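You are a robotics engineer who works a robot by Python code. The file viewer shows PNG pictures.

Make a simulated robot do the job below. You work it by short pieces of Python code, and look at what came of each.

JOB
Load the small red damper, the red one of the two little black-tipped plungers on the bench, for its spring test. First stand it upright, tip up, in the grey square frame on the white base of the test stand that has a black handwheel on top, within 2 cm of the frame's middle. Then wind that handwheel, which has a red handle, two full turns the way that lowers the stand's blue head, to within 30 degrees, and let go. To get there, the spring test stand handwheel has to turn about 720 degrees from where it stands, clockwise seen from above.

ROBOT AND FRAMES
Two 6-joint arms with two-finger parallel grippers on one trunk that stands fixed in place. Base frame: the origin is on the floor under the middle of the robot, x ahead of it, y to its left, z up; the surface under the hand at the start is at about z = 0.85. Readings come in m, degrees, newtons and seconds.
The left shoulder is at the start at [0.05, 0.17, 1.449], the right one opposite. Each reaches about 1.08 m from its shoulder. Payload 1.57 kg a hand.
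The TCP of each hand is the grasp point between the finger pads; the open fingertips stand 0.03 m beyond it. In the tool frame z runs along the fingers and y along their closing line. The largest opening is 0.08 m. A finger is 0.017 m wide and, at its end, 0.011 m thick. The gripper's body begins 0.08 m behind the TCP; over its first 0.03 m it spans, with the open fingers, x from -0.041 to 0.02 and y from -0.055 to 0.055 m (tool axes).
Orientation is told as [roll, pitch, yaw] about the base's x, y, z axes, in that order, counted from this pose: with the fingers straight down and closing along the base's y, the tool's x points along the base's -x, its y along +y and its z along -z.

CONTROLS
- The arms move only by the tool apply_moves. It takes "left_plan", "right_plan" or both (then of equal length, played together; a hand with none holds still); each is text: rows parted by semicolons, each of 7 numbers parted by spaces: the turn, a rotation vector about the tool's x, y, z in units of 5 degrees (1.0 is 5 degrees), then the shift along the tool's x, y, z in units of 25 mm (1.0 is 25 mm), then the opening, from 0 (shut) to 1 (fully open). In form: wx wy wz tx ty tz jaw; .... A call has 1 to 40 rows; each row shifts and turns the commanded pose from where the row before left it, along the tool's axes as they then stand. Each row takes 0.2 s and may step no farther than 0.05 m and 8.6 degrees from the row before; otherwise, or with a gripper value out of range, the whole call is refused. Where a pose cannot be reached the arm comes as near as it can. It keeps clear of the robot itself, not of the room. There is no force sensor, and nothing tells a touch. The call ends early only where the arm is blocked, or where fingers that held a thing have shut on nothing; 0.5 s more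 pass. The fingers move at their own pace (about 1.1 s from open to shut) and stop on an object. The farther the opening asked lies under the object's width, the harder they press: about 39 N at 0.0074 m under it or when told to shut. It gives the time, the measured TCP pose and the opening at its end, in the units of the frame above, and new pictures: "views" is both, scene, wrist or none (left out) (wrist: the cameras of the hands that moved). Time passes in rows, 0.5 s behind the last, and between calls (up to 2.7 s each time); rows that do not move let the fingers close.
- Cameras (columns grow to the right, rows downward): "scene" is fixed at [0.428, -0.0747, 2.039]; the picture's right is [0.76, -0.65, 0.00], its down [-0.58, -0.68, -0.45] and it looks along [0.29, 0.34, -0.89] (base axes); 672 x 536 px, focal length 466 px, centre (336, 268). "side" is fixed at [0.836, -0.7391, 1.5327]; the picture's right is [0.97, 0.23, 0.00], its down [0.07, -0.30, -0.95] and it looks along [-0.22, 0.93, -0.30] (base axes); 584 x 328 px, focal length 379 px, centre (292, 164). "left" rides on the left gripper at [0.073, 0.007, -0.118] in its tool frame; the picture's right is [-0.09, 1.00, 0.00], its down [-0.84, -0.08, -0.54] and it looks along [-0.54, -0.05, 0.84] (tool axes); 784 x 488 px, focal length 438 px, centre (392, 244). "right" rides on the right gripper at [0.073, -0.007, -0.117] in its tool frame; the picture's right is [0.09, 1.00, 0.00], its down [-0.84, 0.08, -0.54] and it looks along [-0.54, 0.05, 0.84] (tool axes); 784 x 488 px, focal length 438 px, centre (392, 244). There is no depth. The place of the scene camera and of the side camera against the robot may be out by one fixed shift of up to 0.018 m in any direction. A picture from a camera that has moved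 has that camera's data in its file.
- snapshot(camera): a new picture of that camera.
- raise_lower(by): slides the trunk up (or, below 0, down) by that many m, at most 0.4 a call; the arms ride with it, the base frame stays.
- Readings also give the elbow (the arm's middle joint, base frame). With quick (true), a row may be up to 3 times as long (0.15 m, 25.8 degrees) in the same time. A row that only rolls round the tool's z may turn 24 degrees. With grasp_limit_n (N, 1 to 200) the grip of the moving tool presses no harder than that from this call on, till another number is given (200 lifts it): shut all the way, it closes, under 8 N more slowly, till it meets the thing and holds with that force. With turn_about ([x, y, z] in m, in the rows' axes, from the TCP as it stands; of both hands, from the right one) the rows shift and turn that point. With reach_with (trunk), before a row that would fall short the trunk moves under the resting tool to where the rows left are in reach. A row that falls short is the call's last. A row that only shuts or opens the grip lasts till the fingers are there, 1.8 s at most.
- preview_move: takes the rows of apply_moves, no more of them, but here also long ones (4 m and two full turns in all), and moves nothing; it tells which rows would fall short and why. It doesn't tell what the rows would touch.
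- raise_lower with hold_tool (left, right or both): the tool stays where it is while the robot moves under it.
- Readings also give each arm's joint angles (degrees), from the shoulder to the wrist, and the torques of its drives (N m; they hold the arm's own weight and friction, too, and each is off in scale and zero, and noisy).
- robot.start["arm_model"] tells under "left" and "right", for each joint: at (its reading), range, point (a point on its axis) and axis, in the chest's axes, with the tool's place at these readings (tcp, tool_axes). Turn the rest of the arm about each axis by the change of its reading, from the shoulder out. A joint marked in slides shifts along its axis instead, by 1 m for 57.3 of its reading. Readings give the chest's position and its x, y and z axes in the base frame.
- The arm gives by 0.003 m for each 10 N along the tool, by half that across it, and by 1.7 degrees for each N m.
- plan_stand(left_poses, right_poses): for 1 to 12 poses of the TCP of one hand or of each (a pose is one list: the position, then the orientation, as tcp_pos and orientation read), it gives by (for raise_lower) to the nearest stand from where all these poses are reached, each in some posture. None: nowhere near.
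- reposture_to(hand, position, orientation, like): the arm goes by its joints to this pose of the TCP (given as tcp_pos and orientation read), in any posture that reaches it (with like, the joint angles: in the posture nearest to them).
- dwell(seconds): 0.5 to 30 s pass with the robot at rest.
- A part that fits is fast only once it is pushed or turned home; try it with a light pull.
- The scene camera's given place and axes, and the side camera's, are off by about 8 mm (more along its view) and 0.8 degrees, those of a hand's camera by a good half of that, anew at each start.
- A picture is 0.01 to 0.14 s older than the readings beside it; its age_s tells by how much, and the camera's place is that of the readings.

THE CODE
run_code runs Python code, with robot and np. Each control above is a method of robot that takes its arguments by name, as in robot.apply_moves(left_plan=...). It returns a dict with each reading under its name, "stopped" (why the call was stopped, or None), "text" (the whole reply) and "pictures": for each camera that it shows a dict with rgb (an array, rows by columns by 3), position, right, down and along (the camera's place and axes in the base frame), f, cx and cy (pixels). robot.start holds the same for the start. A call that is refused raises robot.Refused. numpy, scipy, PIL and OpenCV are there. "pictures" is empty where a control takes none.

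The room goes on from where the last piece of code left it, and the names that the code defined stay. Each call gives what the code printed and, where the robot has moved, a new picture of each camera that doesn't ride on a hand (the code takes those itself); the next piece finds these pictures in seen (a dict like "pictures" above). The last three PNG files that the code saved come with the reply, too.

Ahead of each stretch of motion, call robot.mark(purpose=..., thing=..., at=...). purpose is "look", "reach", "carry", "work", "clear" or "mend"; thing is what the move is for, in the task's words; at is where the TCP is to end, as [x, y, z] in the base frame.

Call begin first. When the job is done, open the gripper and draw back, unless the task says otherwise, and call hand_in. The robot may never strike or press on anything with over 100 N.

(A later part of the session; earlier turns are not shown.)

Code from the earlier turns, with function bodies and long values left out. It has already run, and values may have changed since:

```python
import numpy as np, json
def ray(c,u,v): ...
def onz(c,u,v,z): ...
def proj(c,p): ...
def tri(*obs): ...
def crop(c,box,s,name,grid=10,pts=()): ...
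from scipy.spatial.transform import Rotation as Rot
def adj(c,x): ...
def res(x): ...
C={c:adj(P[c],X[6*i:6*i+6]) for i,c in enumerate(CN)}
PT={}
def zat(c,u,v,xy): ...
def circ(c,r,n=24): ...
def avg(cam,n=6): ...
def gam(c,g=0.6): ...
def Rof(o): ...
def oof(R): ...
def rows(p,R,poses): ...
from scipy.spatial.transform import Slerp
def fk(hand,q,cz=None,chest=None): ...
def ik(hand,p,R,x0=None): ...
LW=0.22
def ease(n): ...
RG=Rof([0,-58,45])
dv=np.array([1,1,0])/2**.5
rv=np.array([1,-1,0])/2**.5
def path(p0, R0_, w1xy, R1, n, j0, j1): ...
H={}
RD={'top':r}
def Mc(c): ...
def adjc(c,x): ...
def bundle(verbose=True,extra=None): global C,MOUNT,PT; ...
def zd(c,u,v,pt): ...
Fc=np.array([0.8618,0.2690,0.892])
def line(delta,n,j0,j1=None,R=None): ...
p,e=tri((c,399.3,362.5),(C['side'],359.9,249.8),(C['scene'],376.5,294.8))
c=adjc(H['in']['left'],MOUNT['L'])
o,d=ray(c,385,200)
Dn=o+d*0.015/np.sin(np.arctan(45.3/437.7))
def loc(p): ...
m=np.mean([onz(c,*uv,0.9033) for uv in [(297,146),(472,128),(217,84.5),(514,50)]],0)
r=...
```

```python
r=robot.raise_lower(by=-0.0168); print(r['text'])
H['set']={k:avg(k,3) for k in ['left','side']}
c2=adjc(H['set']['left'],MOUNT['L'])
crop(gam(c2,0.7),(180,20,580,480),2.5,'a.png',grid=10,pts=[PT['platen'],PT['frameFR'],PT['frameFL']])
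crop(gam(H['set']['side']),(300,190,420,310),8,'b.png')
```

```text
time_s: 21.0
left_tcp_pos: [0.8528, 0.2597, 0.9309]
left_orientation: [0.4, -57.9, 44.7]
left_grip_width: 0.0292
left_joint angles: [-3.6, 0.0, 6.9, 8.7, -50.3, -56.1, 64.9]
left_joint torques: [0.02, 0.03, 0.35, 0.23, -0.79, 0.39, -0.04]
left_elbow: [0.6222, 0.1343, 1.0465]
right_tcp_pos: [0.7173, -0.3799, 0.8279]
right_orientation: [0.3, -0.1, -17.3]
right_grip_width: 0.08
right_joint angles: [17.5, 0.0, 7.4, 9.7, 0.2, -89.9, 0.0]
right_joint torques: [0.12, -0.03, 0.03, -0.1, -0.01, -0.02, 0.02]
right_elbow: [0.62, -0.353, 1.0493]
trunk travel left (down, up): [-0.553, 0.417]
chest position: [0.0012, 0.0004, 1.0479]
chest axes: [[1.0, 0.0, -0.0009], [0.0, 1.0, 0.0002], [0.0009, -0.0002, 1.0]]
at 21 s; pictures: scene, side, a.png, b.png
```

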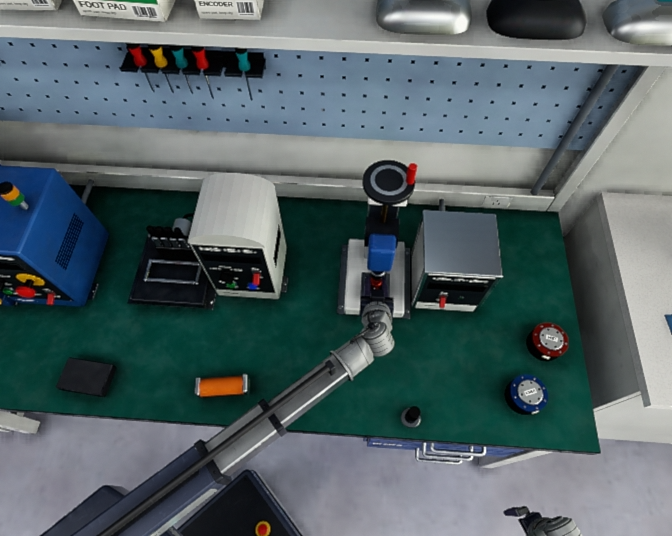

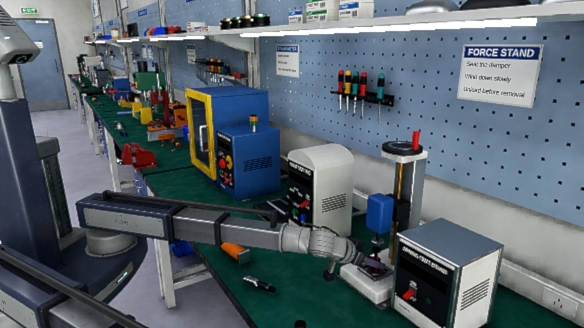

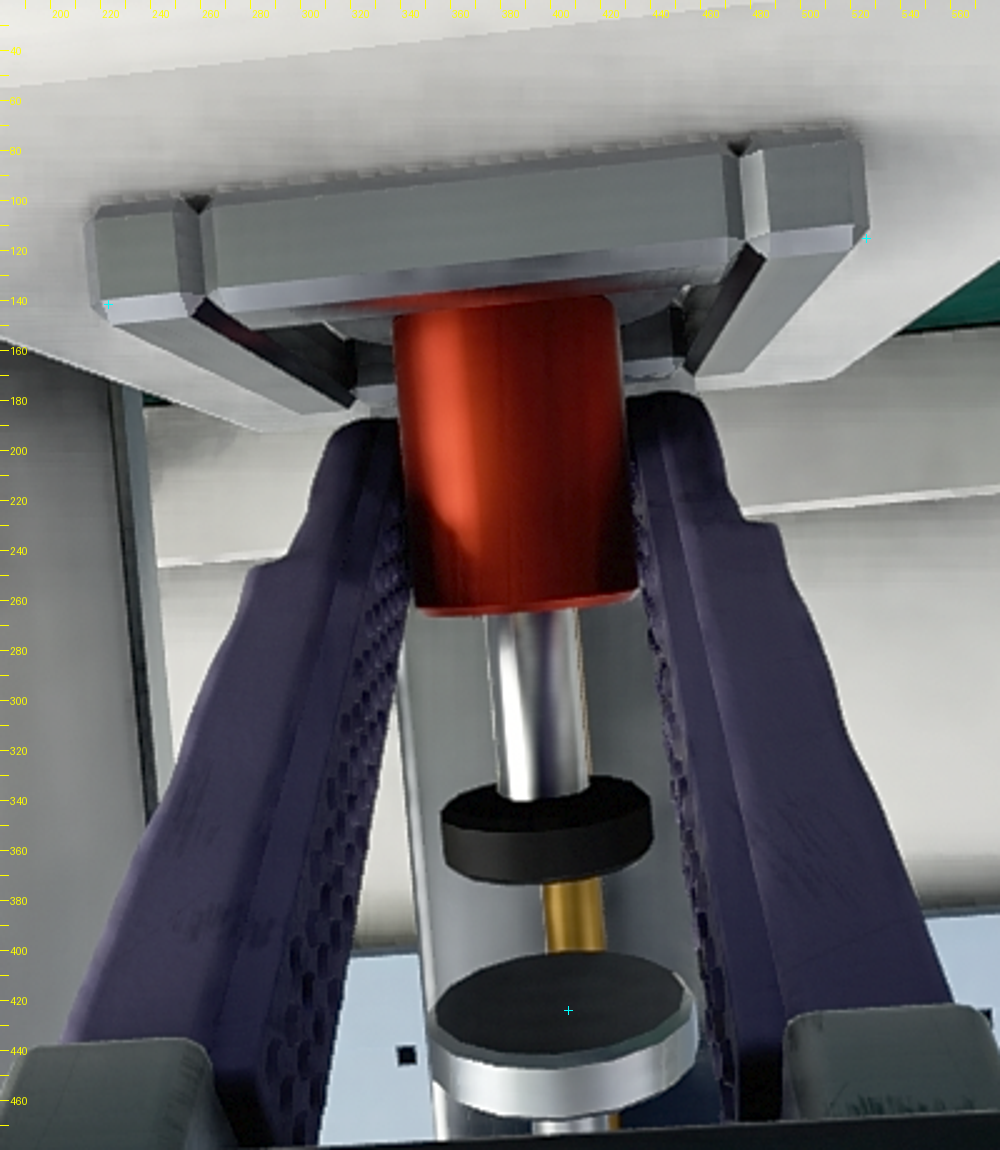

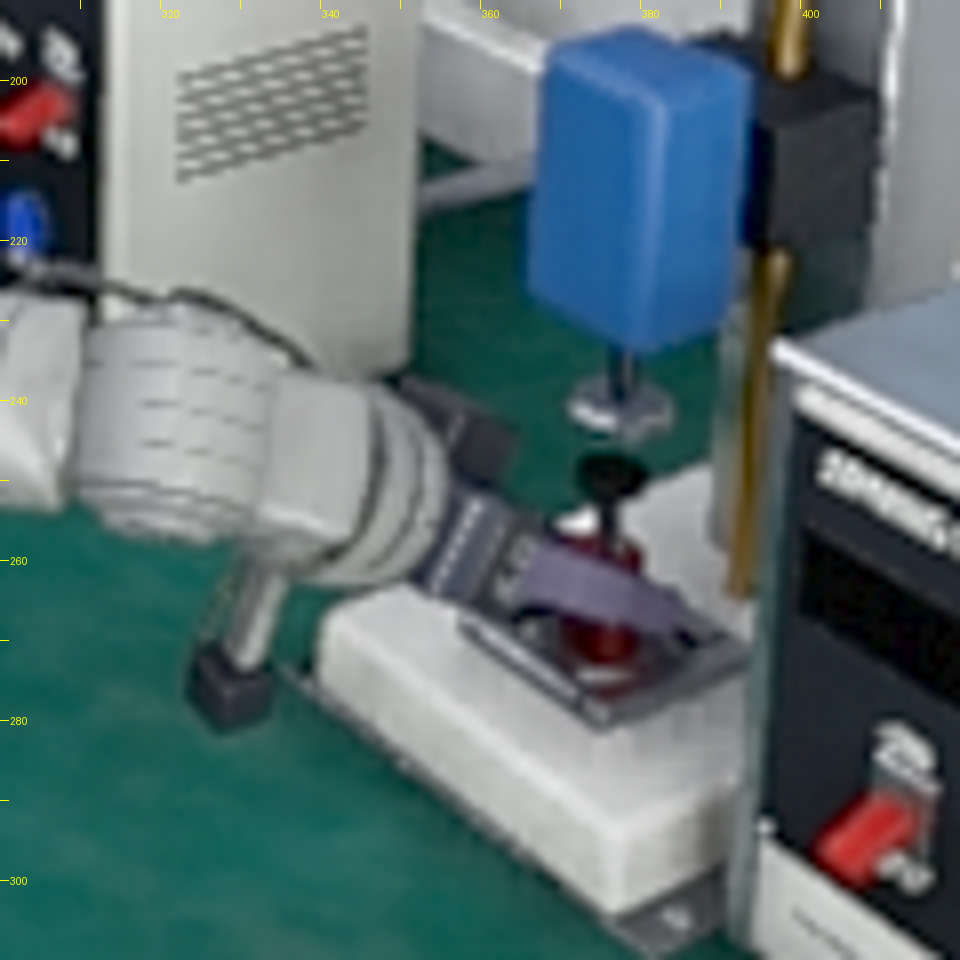

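```python
RW=Rof([0,-60,45])
p0=np.array([0.8535,0.2598,0.931]); w0=p0-LW*RG[:,2]
sl=Slerp([0,1],Rot.from_matrix([RG,RW]))
poses=[]
for t in ease(9):
    t=min(t,1); s=np.clip((t-0.45)/0.55,0,1); s=s*s*(2-s)
    Q=sl(min(1,t*2.5)).as_matrix()
    poses.append((w0-0.085*t*dv+0.043*s*rv+LW*Q[:,2],Q,0.65))
print(poses[-1][0])
lp='0 0 0 0 0 0 0.65; '+rows(p0,RG,poses)
print(robot.preview_move(left_plan=lp)['text'])
robot.mark(purpose='clear',thing='small red damper',at=[float(v) for v in poses[-1][0]])
r=robot.apply_moves(left_plan=lp,views='wrist'); print(r['text']); RD['out']=r
H['out']={k:avg(k,3) for k in ['left','side','scene']}
c=adjc(H['out']['left'],MOUNT['L'])
crop(gam(c,0.7),(220,80,620,420),2.5,'a.png',grid=10,pts=[PT['platen'],PT['frameFR'],PT['frameFL']])
crop(gam(H['out']['side']),(300,190,420,310),8,'b.png')
crop(gam(H['out']['scene']),(330,240,430,360),8,'c.png')
```

```text
[0.8266 0.1721 0.9376]
every row is in reach
time_s: 24.6
left_tcp_pos: [0.8237, 0.1727, 0.9388]
left_orientation: [0.3, -60.0, 44.9]
left_grip_width: 0.0524
left_joint angles: [-11.7, 0.0, 6.4, 8.1, -55.5, -61.7, 71.9]
left_joint torques: [-0.36, 0.03, -0.2, 0.2, -0.74, 0.2, 0.04]
left_elbow: [0.5904, 0.0591, 1.0496]
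right_tcp_pos: [0.7177, -0.38, 0.828]
right_orientation: [0.3, -0.1, -17.3]
right_grip_width: 0.08
right_joint angles: [17.5, 0.0, 7.4, 9.7, 0.2, -89.9, 0.0]
right_joint torques: [0.12, -0.02, 0.24, 0.05, -0.01, -0.02, 0.02]
right_elbow: [0.62, -0.353, 1.0493]
left joints allow a turn about the tool's z of: [240.0, -100.0]
trunk travel left (down, up): [-0.553, 0.417]
chest position: [0.001, 0.0002, 1.0479]
chest axes: [[1.0, 0.0, -0.0007], [0.0, 1.0, 0.0005], [0.0007, -0.0005, 1.0]]
at 25 s; pictures: scene, side, a.png, b.png, c.png
```

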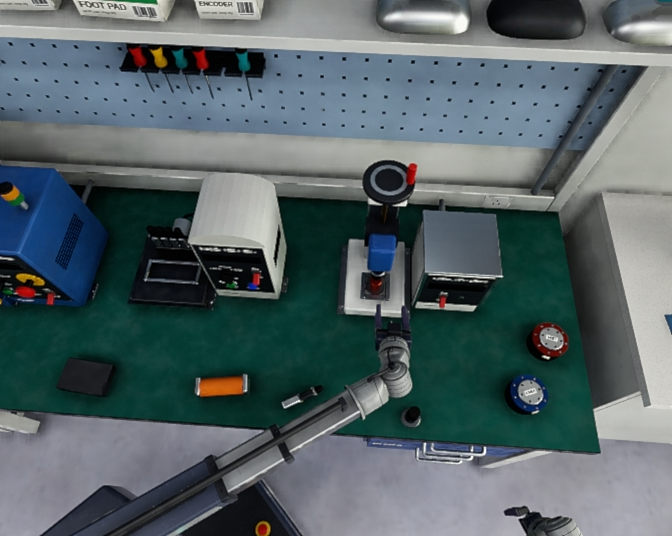

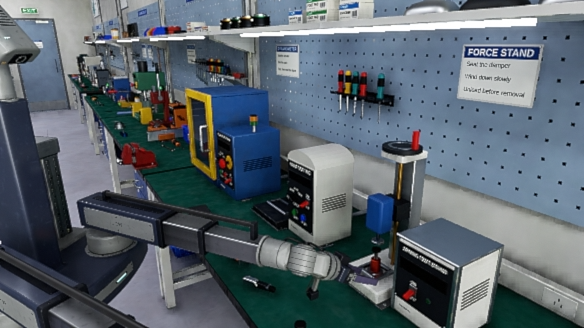

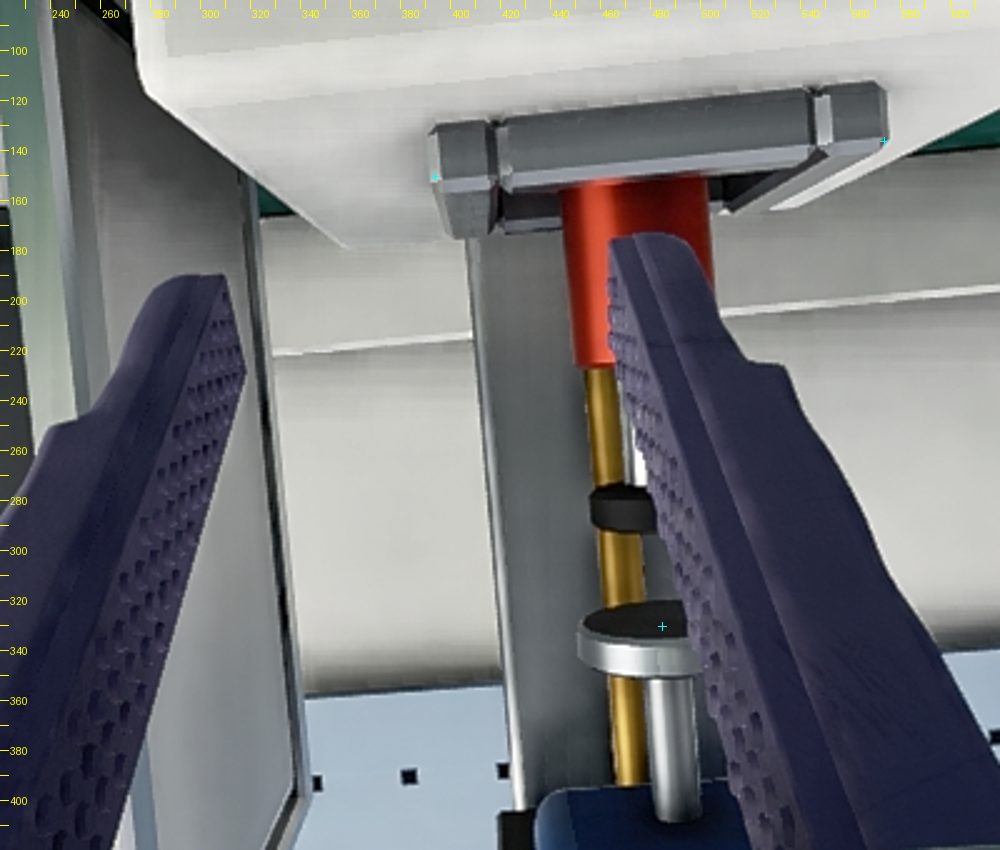

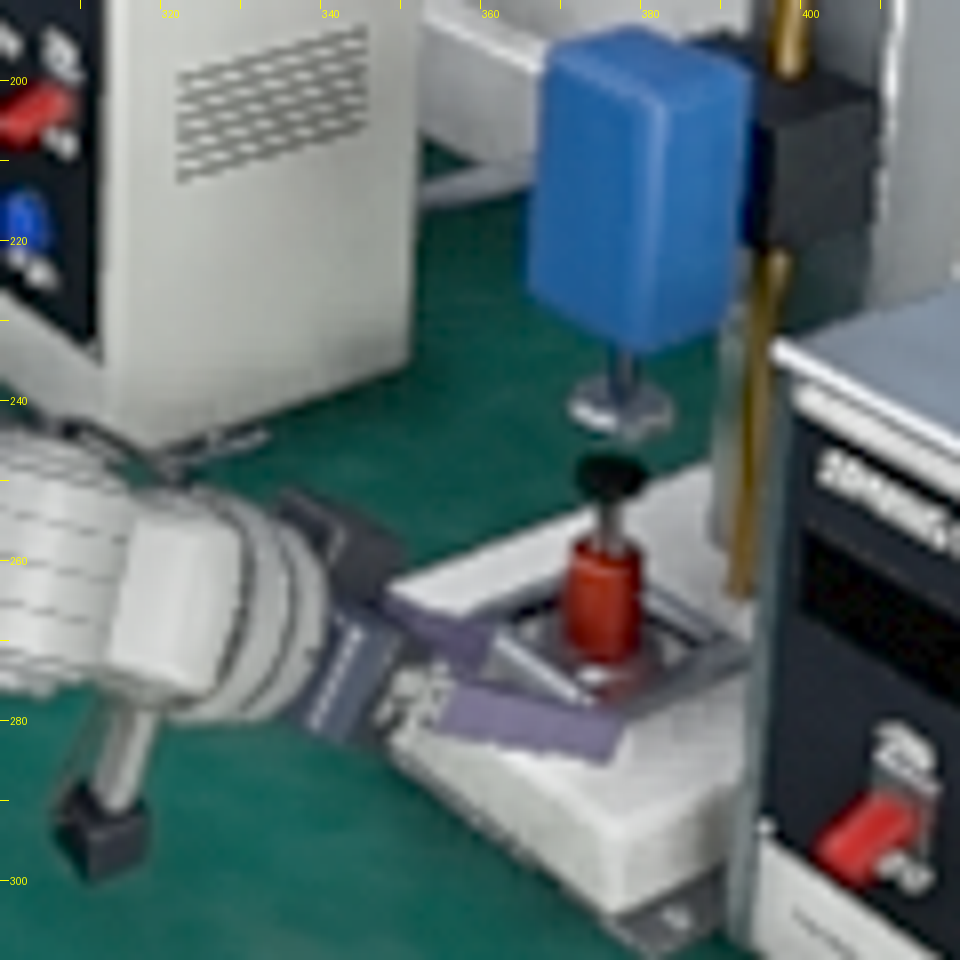

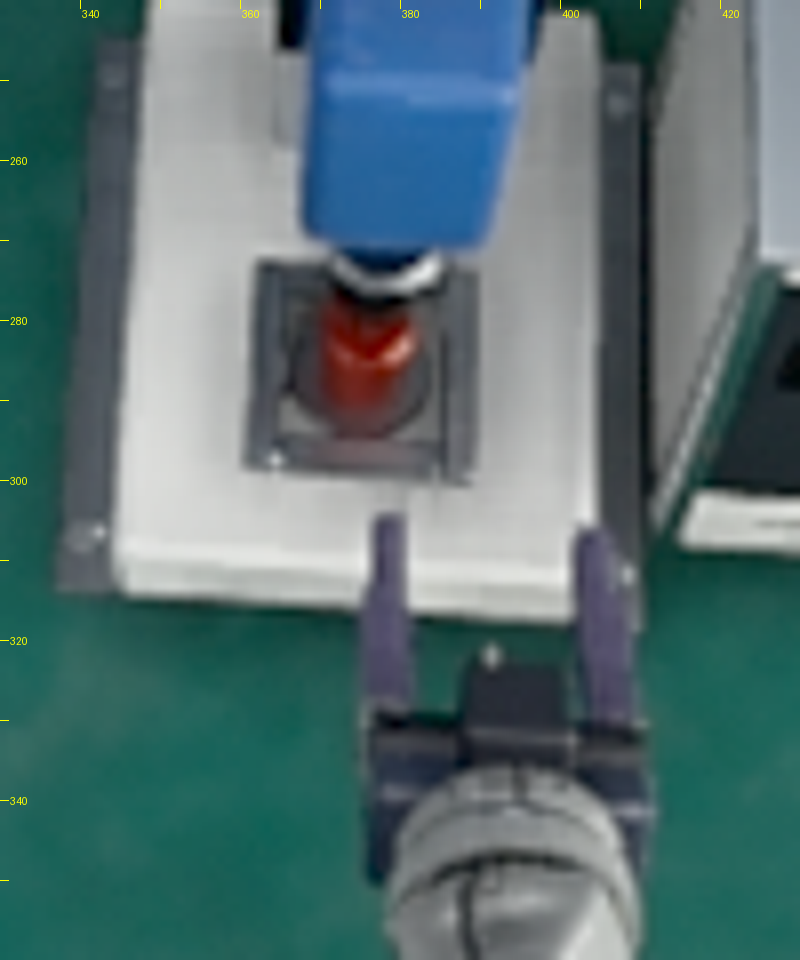

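```python
robot.mark(purpose='reach',thing='red handle of the handwheel',at=[0.941,0.287,1.299])
r=robot.raise_lower(by=0.361); print(r['text']); RD['up']=r
H['up']={k:avg(k,4) for k in ['left','side','scene']}
c=adjc(H['up']['left'],MOUNT['L'])
print(c['position'])
crop(gam(c,0.6),(340,130,530,290),6,'a.png',grid=10,pts=[PT['wheelc'],PT['handletop'],PT['handlebot']]+circ(PT['wheelc'],0.054))
cs=adjc(H['up']['side'],MOUNT['side'])
crop(gam(cs),(370,122,440,172),15,'b.png',grid=5,pts=[PT['wheelc'],PT['handletop'],PT['handlebot']]+circ(PT['wheelc'],0.054))
cs=adjc(H['up']['scene'],MOUNT['scene'])
crop(gam(cs),(355,152,425,212),15,'c.png',grid=5,pts=[PT['wheelc'],PT['handletop'],PT['handlebot']]+circ(PT['wheelc'],0.054)+circ(PT['wheelc'],0.029))
```

```text
time_s: 29.2
left_tcp_pos: [0.8237, 0.1724, 1.2986]
left_orientation: [0.1, -60.1, 45.0]
left_grip_width: 0.0524
left_joint angles: [-11.8, 0.0, 6.4, 8.1, -55.6, -61.7, 71.9]
left_joint torques: [-0.14, 0.04, 0.31, 0.25, -0.77, 0.24, 0.06]
left_elbow: [0.5913, 0.0567, 1.408]
right_tcp_pos: [0.7192, -0.3796, 1.1877]
right_orientation: [0.3, -0.1, -17.3]
right_grip_width: 0.08
right_joint angles: [17.5, 0.0, 7.4, 9.7, 0.2, -89.9, -0.1]
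right_joint torques: [0.5, -0.02, -0.23, -0.25, 0.08, -0.01, -0.02]
right_elbow: [0.6237, -0.3491, 1.4117]
trunk travel left (down, up): [-0.914, 0.056]
chest position: [0.0025, -0.0005, 1.4079]
chest axes: [[1.0, 0.0, -0.0007], [0.0, 1.0, 0.0004], [0.0007, -0.0004, 1.0]]
[0.7227 0.0826 1.2921]
at 29 s; pictures: scene, side, a.png, b.png, c.png
```

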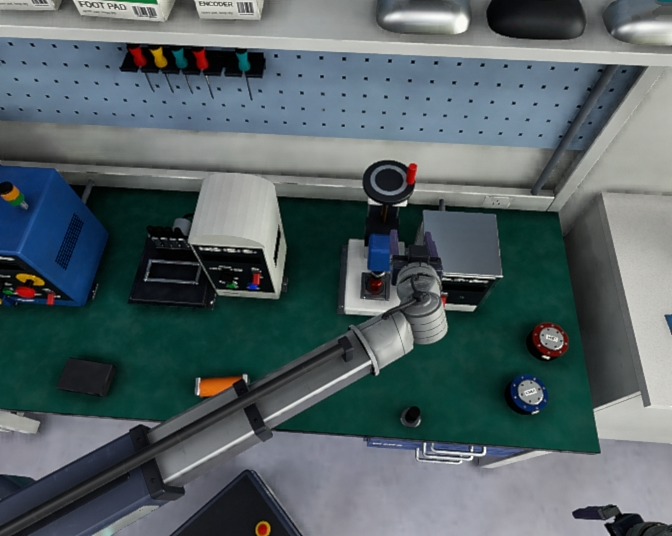

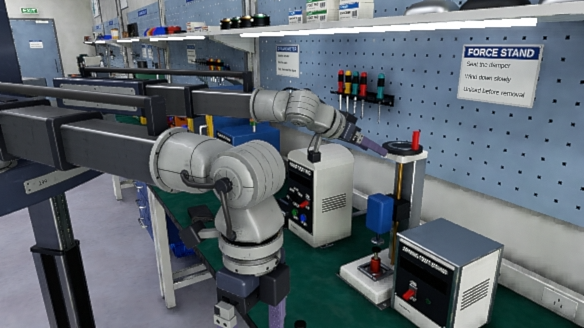

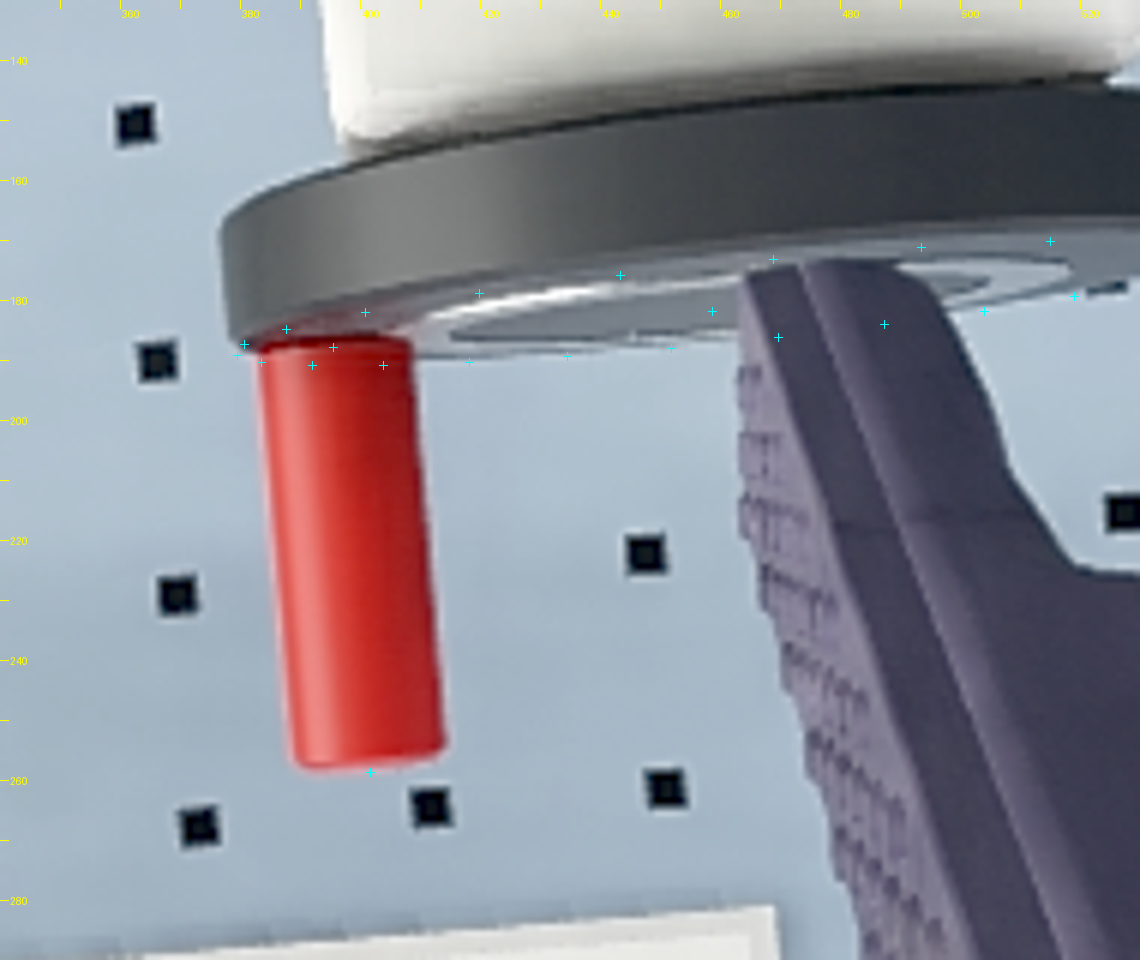

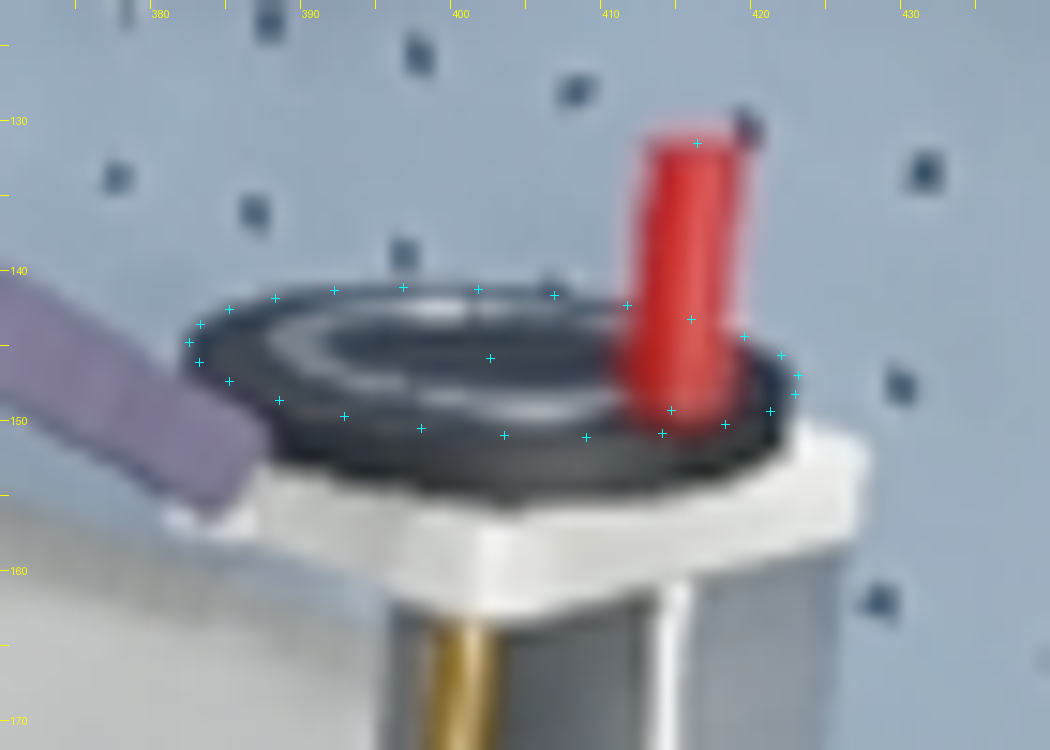

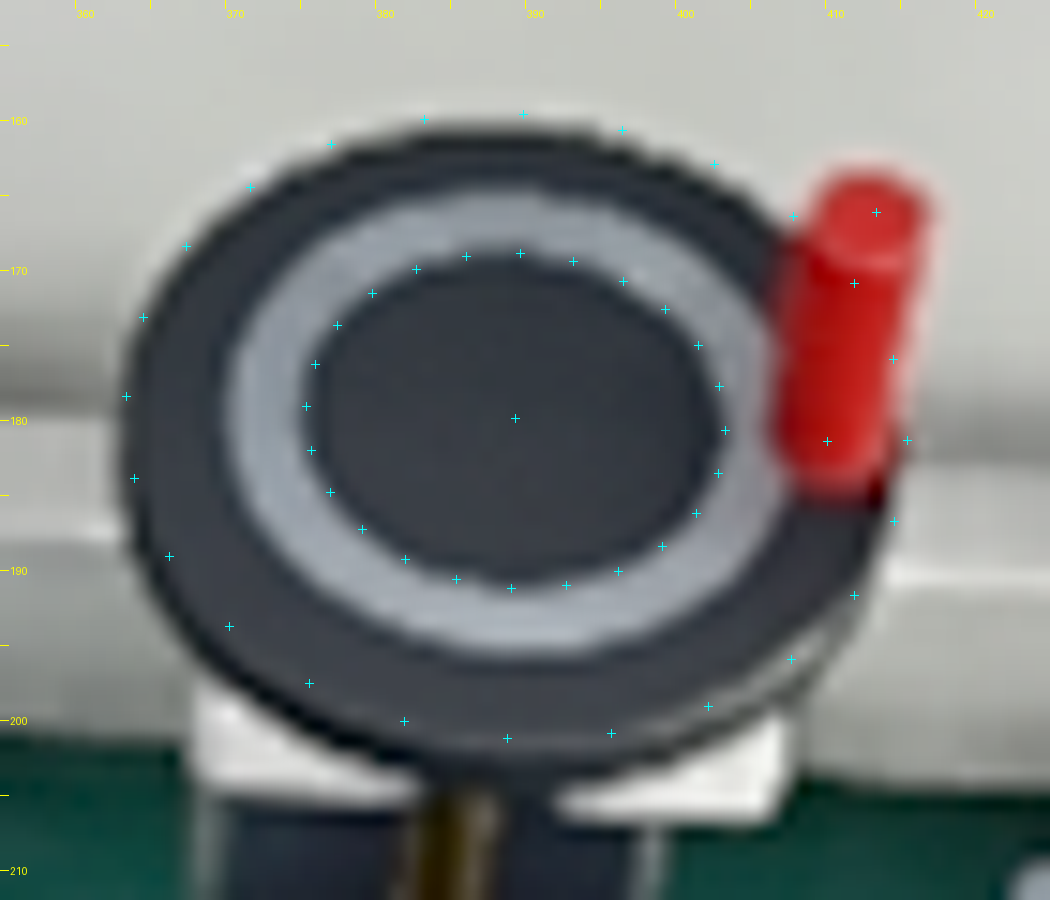

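```python
Wc=np.array([0.9113,0.3178,1.267]); Hd=np.array([0.9410,0.2868,1.2986])
o,d=ray(c,385,200); g=o+d*0.1455
hp=zd(c,398.3,222,Hd)
print('grip centre',g,'handle',hp,'lateral',(hp-g)@rv,'depth',(hp-g)@dv+0.010, (Hd-np.array(r['left_tcp_pos']))@dv,(Hd-np.array(r['left_tcp_pos']))@rv)
dl=0.1635*dv+float(np.clip((hp-g)@rv,0,0.004))*rv
lp=line(dl,9,0.65,0.55)+'; 0 0 0 0 0 0 0'
print(robot.preview_move(left_plan=lp)['text'])
r=robot.apply_moves(left_plan=lp,grasp_limit_n=15,views='wrist'); print(r['text']); RD['h0']=r
def look(key):
    H[key]={k:avg(k,3) for k in ['left','side','scene']}
    c=adjc(H[key]['left'],MOUNT['L'])
    crop(gam(c,0.6),(150,60,640,380),2.2,'a.png',grid=10,pts=[PT['wheelc'],PT['handletop'],PT['handlebot']])
    cs=adjc(H[key]['side'],MOUNT['side'])
    crop(gam(cs),(330,100,450,290),6,'b.png',grid=10,pts=[PT['handletop']])
    cs=adjc(H[key]['scene'],MOUNT['scene'])
    crop(gam(cs),(345,135,445,225),10,'c.png',grid=5,pts=circ([Wc[0],Wc[1],1.3165],0.043,8))
look('h0')
```

```text
grip centre [0.8315 0.1789 1.2843] handle [0.9414 0.2864 1.2916] lateral 0.0016374080778489189 depth 0.16370457930617027 0.163836641200923 0.0020506096654409525
left hand would fall short: row 5 (row 5: the arm can't take that pose from this posture; short by 0.031 m and 0.0 degrees; no clear posture reaches the last pose from here; with reach_with the robot looks for a place from which the rows are in reach)
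time_s: 30.9
left_tcp_pos: [0.877, 0.2256, 1.299]
left_orientation: [0.5, -60.4, 44.6]
left_grip_width: 0.0466
left_joint angles: [-6.5, 0.0, 7.6, 9.4, -54.1, -57.5, 68.5]
left_joint torques: [-0.41, 0.07, 0.13, 0.04, -0.65, 0.29, 0.03]
left_elbow: [0.6413, 0.1025, 1.4085]
left hand out of reach, approached as far as the arm can: row 5 (row 5: the arm can't take that pose from this posture; short by 0.02 m and 0.0 degrees)
right_tcp_pos: [0.7194, -0.3794, 1.1876]
right_orientation: [0.3, -0.1, -17.3]
right_grip_width: 0.08
right_joint angles: [17.5, 0.0, 7.4, 9.7, 0.2, -89.9, -0.1]
right_joint torques: [-0.01, -0.03, 0.14, -0.07, -0.03, -0.02, 0.03]
right_elbow: [0.6237, -0.3491, 1.4117]
left joints allow a turn about the tool's z of: [240.0, -100.0]
trunk travel left (down, up): [-0.914, 0.056]
chest position: [0.0027, -0.0004, 1.4079]
chest axes: [[1.0, 0.0, -0.0008], [0.0, 1.0, 0.0003], [0.0008, -0.0003, 1.0]]
at 31 s; pictures: scene, side, a.png, b.png, c.png
```

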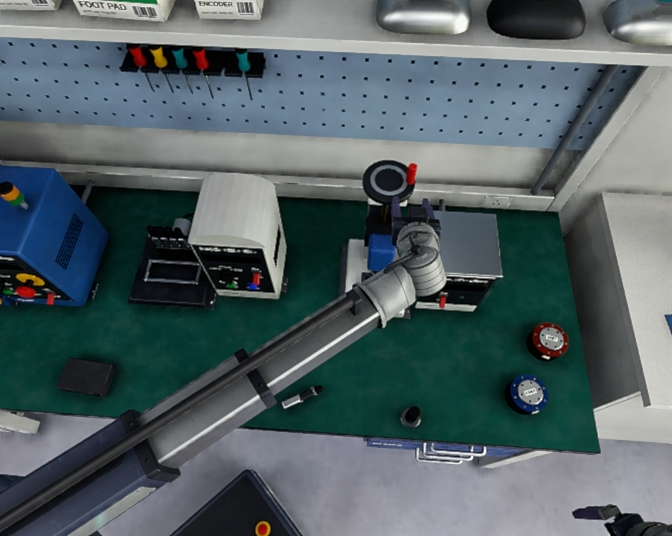

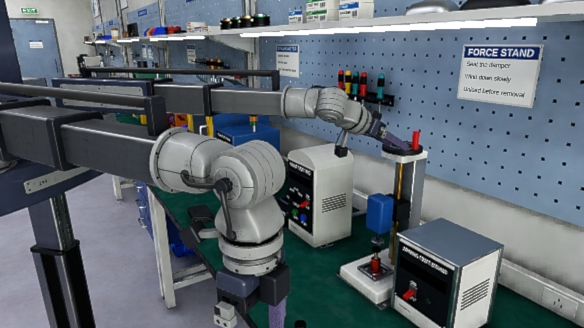

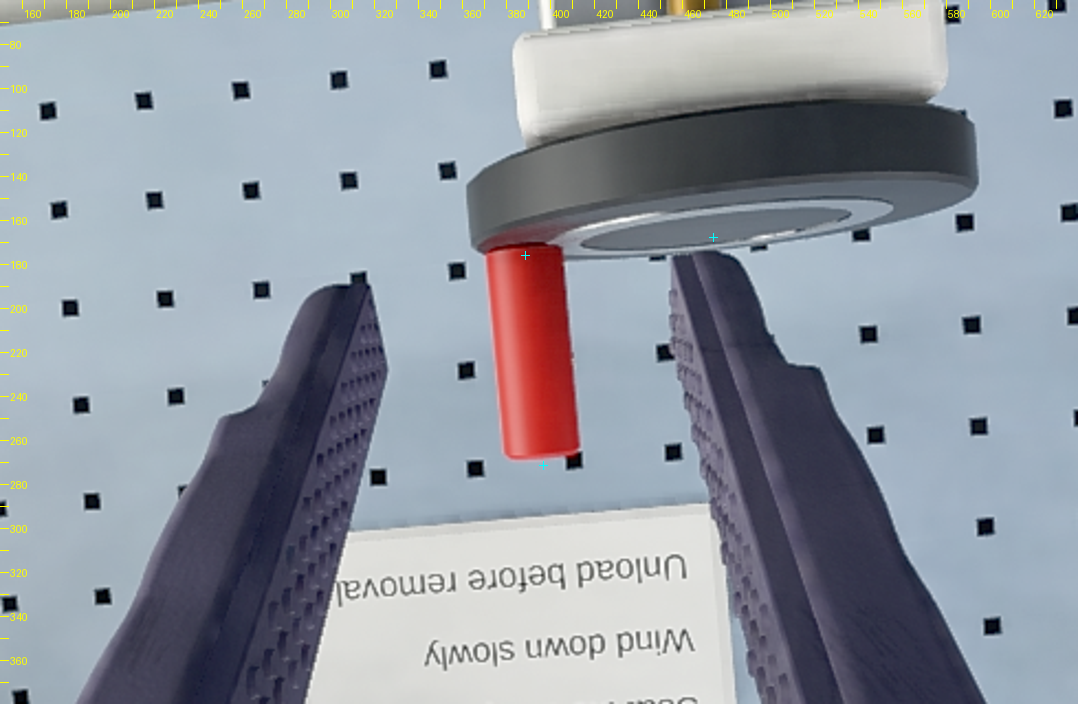

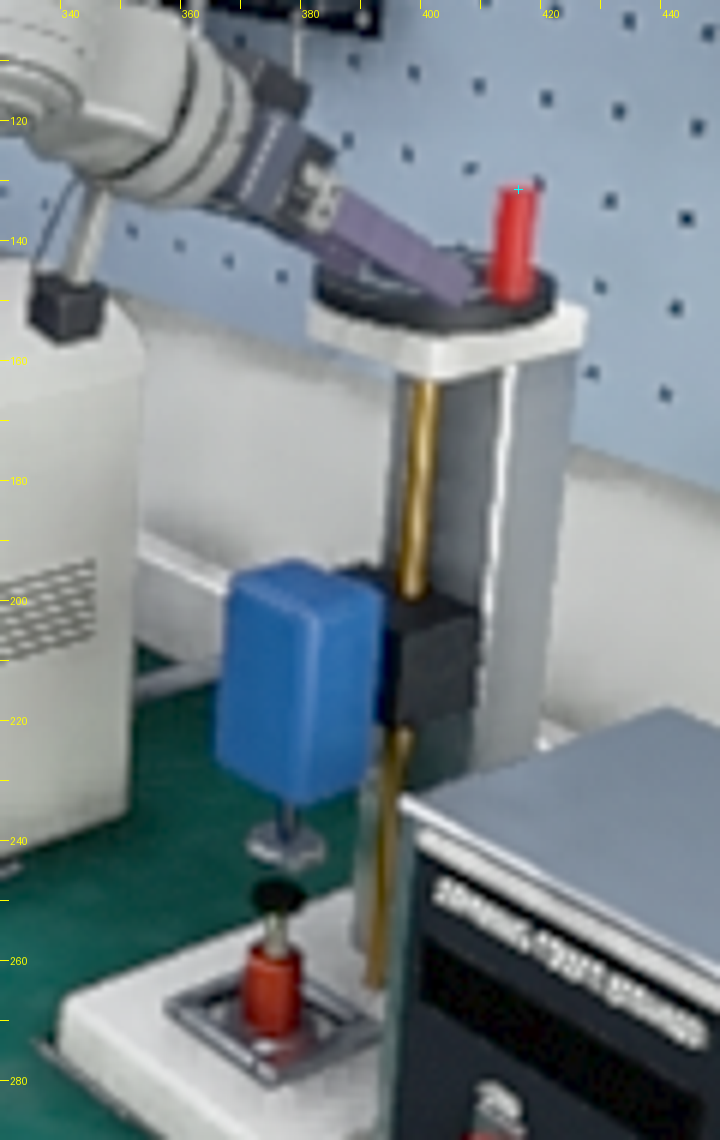

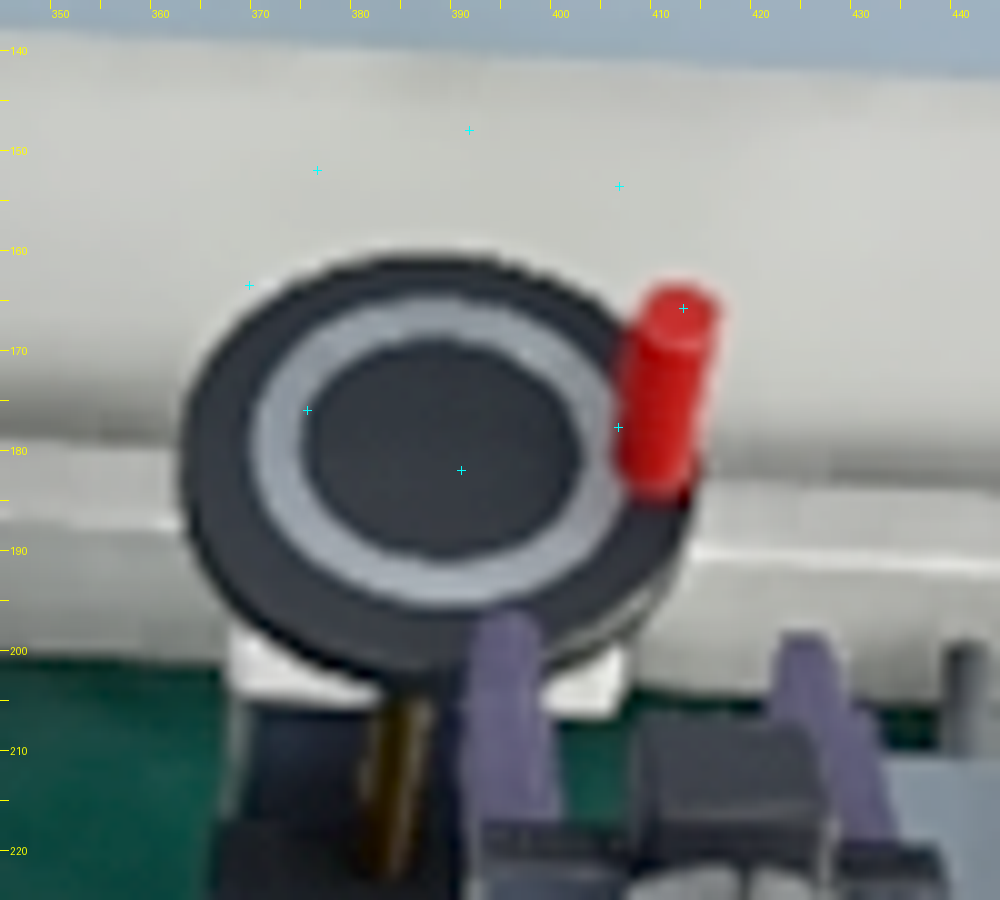

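```python
c=adjc(H['h0']['left'],MOUNT['L'])
Rn=Rof(r['left_orientation']); print(Rn, fk('left',r['left_joint angles'],1.4079)[1])
RW2=Rof([0,-60.35,45])
o,d=ray(c,385,200); g=o+d*0.1455
hp=zd(c,392.5,220,Hd)
print('lateral',(hp-g)@rv,'depth',(hp-g)@dv+0.010,(Hd-np.array(r['left_tcp_pos']))@dv,(Hd-np.array(r['left_tcp_pos']))@rv)
for dz in [-0.004,-0.003,-0.002,-0.001,0,0.001,0.002,0.003,0.004]:
    dl=0.0885*dv+0.001*rv+np.array([0,0,dz])
    print(dz,robot.preview_move(left_plan=line(dl,7,0.58,0.55,R=RW2))['text'][:150])
```

```text
[[-0.3517 -0.7075  0.613 ]
 [-0.3468  0.7067  0.6167]
 [-0.8695  0.0043 -0.4939]] [[-0.3501 -0.7094  0.6117]
 [-0.3484  0.7048  0.6179]
 [-0.8695  0.0032 -0.4939]]
lateral 0.0016166312186013828 depth 0.0860121476120785 0.08852976900455571 0.0019798989873222915
-0.004 left hand would fall short: row 7 (row 7: the arm can't take that pose from this posture; short by 0.006 m and 0.0 degrees; no clear posture reaches t
-0.003 every row is in reach
-0.002 every row is in reach
-0.001 every row is in reach
0 every row is in reach
0.001 every row is in reach
0.002 every row is in reach
0.003 every row is in reach
0.004 left hand would fall short: row 5 (row 5: the arm can't take that pose from this posture; short by 0.009 m and 0.0 degrees; no clear posture reaches t
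at 31 s; pictures: scene, side
```

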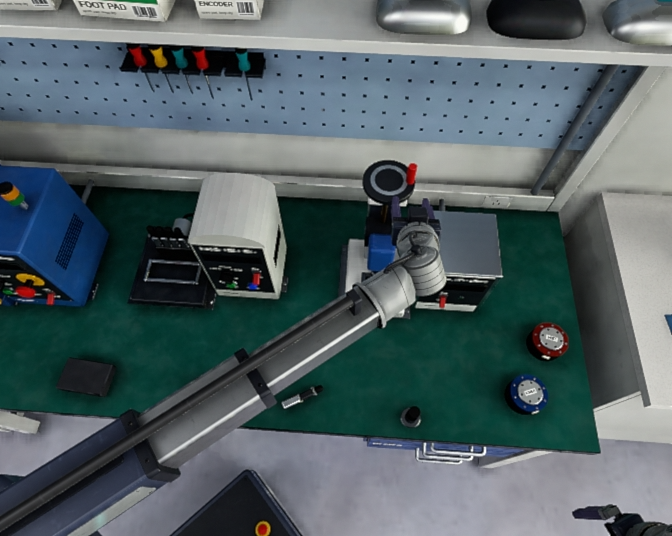

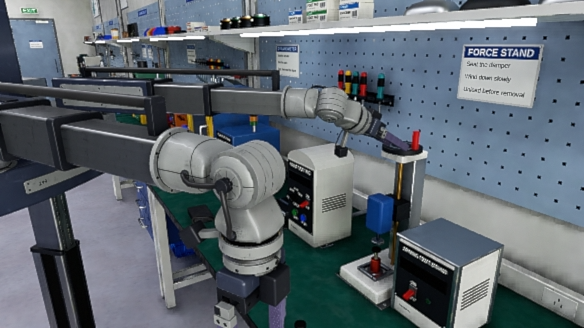

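```python
RAD=0.043; A0=np.arctan2(Hd[1]-Wc[1],Hd[0]-Wc[0]); print(np.degrees(A0))
def cp(deg): a=A0-np.radians(deg); return RAD*np.array([np.cos(a),np.sin(a),0])
def arc(degs,start,R=None):
    R=Rn if R is None else R
    return rows(cp(start),R,[(cp(a),R,0) for a in degs])
dl=0.0875*dv+0.0015*rv
lp=line(dl,7,0.58,0.55,R=Rn)+'; 0 0 0 0 0 0 0'
t=robot.preview_move(left_plan=lp+'; '+arc(np.arange(12,361,12),0))['text'];print(t)
if t.startswith('every'):
    r=robot.apply_moves(left_plan=lp,grasp_limit_n=15,views='wrist'); print(r['text']); RD['h1']=r
    look('h1')
```

```text
-46.226904914780725
every row is in reach
time_s: 34.9
left_tcp_pos: [0.9414, 0.2878, 1.2998]
left_orientation: [0.0, -60.5, 45.0]
left_grip_width: 0.0177
left_joint angles: [-1.3, 0.0, 9.3, 11.0, -51.9, -53.0, 64.8]
left_joint torques: [-0.16, 0.03, 3.79, 3.8, -1.39, 1.07, 0.07]
left_elbow: [0.7032, 0.1555, 1.4068]
right_tcp_pos: [0.7195, -0.3795, 1.1875]
right_orientation: [0.3, -0.1, -17.3]
right_grip_width: 0.08
right_joint angles: [17.5, 0.0, 7.4, 9.7, 0.2, -89.9, -0.1]
right_joint torques: [0.26, -0.02, 0.15, -0.06, 0.0, -0.02, 0.02]
right_elbow: [0.6237, -0.3491, 1.4117]
left joints allow a turn about the tool's z of: [230.0, -100.0]
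trunk travel left (down, up): [-0.914, 0.056]
chest position: [0.0028, -0.0003, 1.4079]
chest axes: [[1.0, -0.0001, -0.001], [0.0001, 1.0, 0.0003], [0.001, -0.0003, 1.0]]
at 35 s; pictures: scene, side, a.png, b.png, c.png
```

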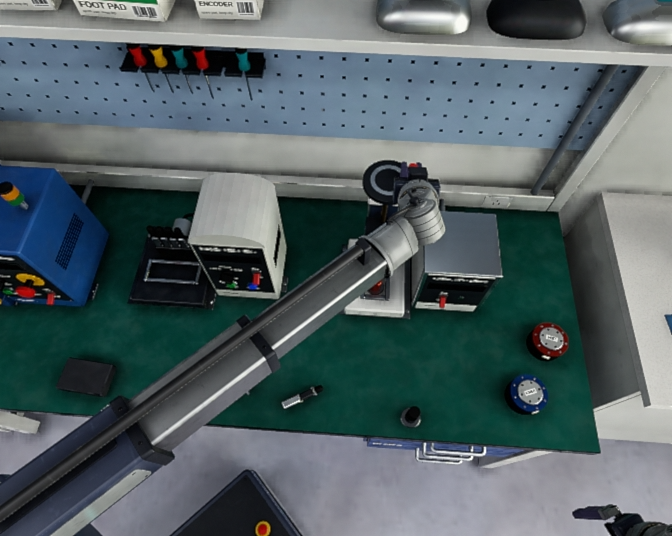

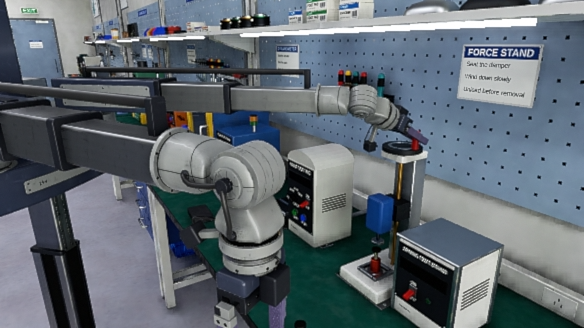

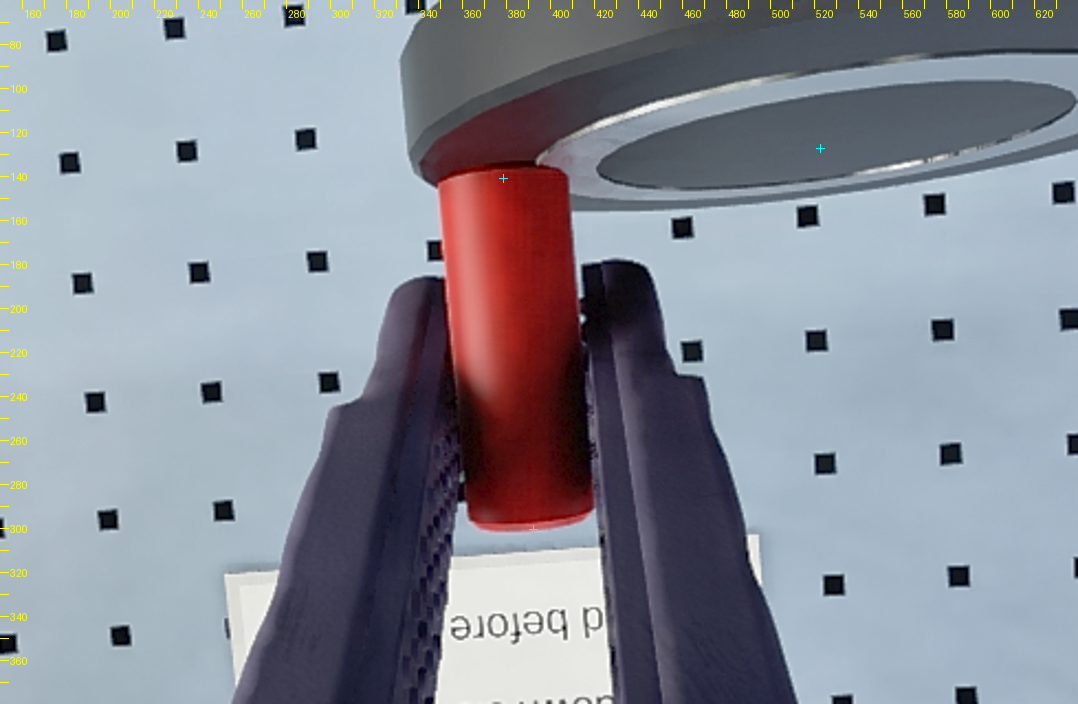

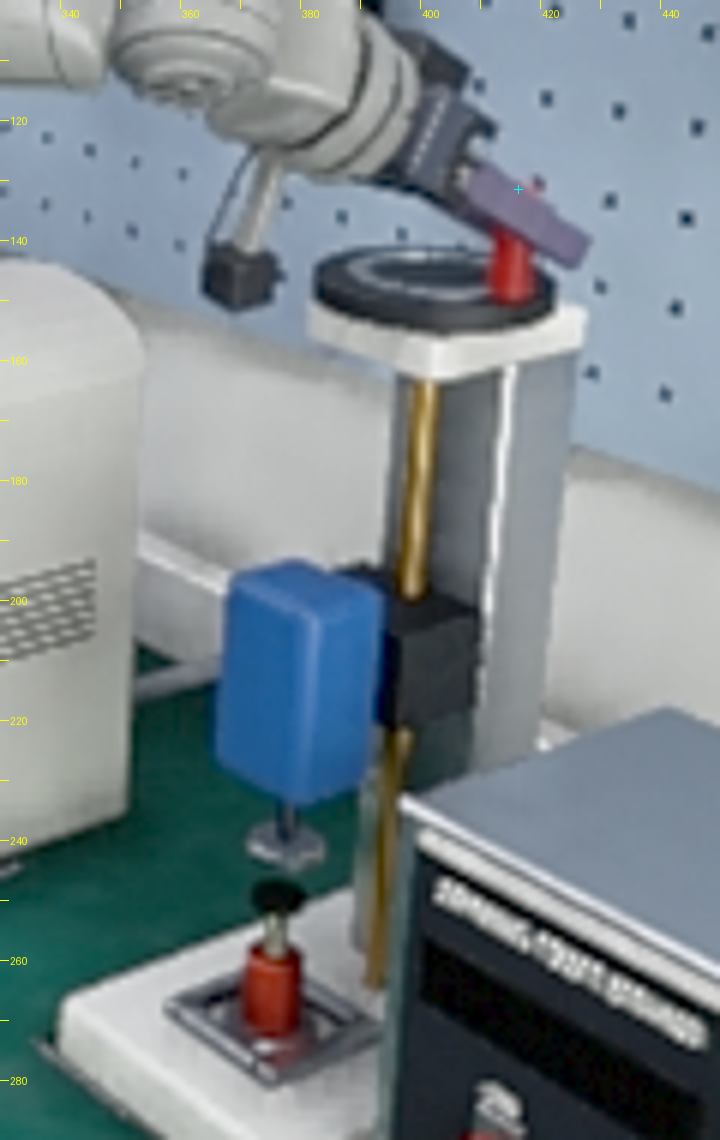

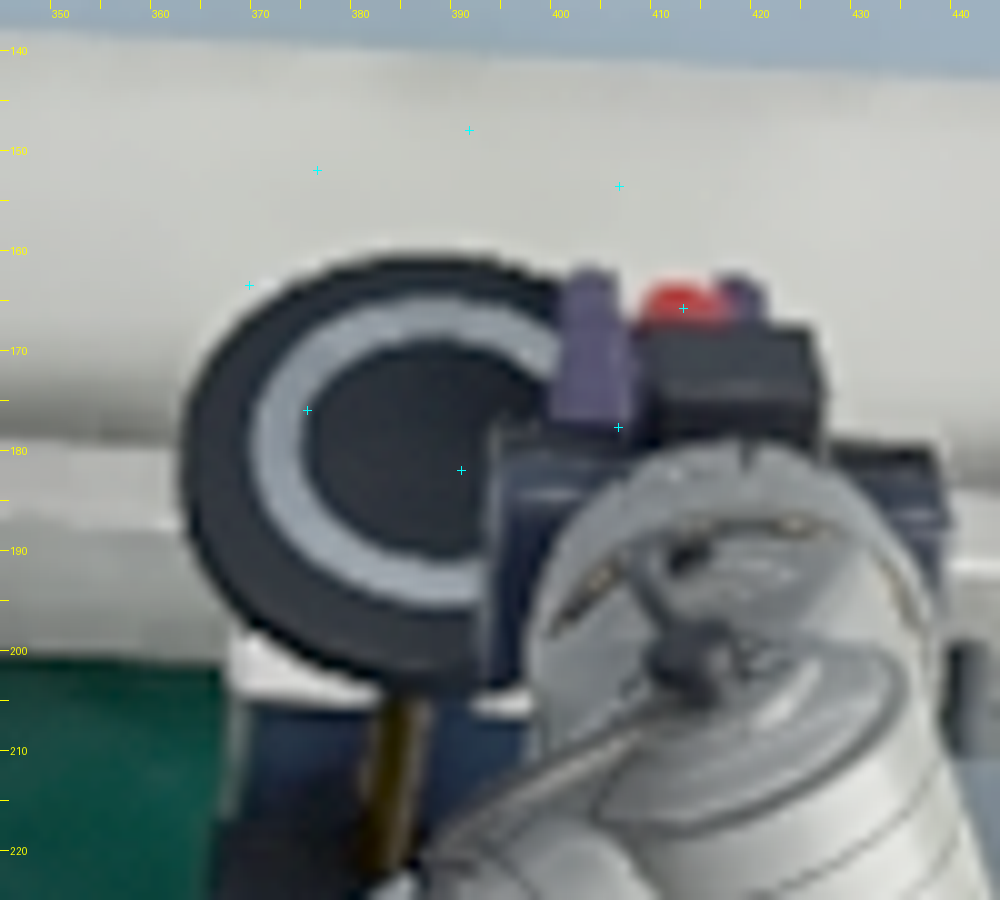

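```python
robot.mark(purpose='work',thing='spring test stand handwheel',at=[0.941,0.287,1.299])
degs=[4,11]+list(range(20,181,10))
lp=arc(degs,0)
t=robot.preview_move(left_plan=lp)['text'];print(t)
if t.startswith('every'):
    r=robot.apply_moves(left_plan=lp,views='wrist'); print(r['text']); RD['h2']=r
    print('expected',Wc+cp(180))
    look('h2')
```

```text
every row is in reach
time_s: 39.1
left_tcp_pos: [0.8815, 0.3456, 1.2991]
left_orientation: [-0.1, -60.4, 44.9]
left_grip_width: 0.0177
left_joint angles: [3.5, 0.0, 7.7, 9.3, -49.3, -49.2, 60.7]
left_joint torques: [2.11, 0.03, 4.84, 4.69, -1.0, 0.93, 0.01]
left_elbow: [0.6455, 0.2068, 1.4099]
right_tcp_pos: [0.7178, -0.3788, 1.1883]
right_orientation: [0.3, -0.1, -17.3]
right_grip_width: 0.08
right_joint angles: [17.4, 0.0, 7.4, 9.7, 0.2, -89.9, 0.0]
right_joint torques: [0.26, -0.03, -0.24, -0.27, -0.02, -0.02, 0.02]
right_elbow: [0.6219, -0.3496, 1.411]
left joints allow a turn about the tool's z of: [230.0, -110.0]
trunk travel left (down, up): [-0.914, 0.056]
chest position: [0.002, -0.0005, 1.408]
chest axes: [[1.0, 0.0001, -0.0004], [-0.0001, 1.0, 0.0004], [0.0004, -0.0004, 1.0]]
expected [0.8816 0.3488 1.267 ]
at 39 s; pictures: scene, side, a.png, b.png, c.png
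```

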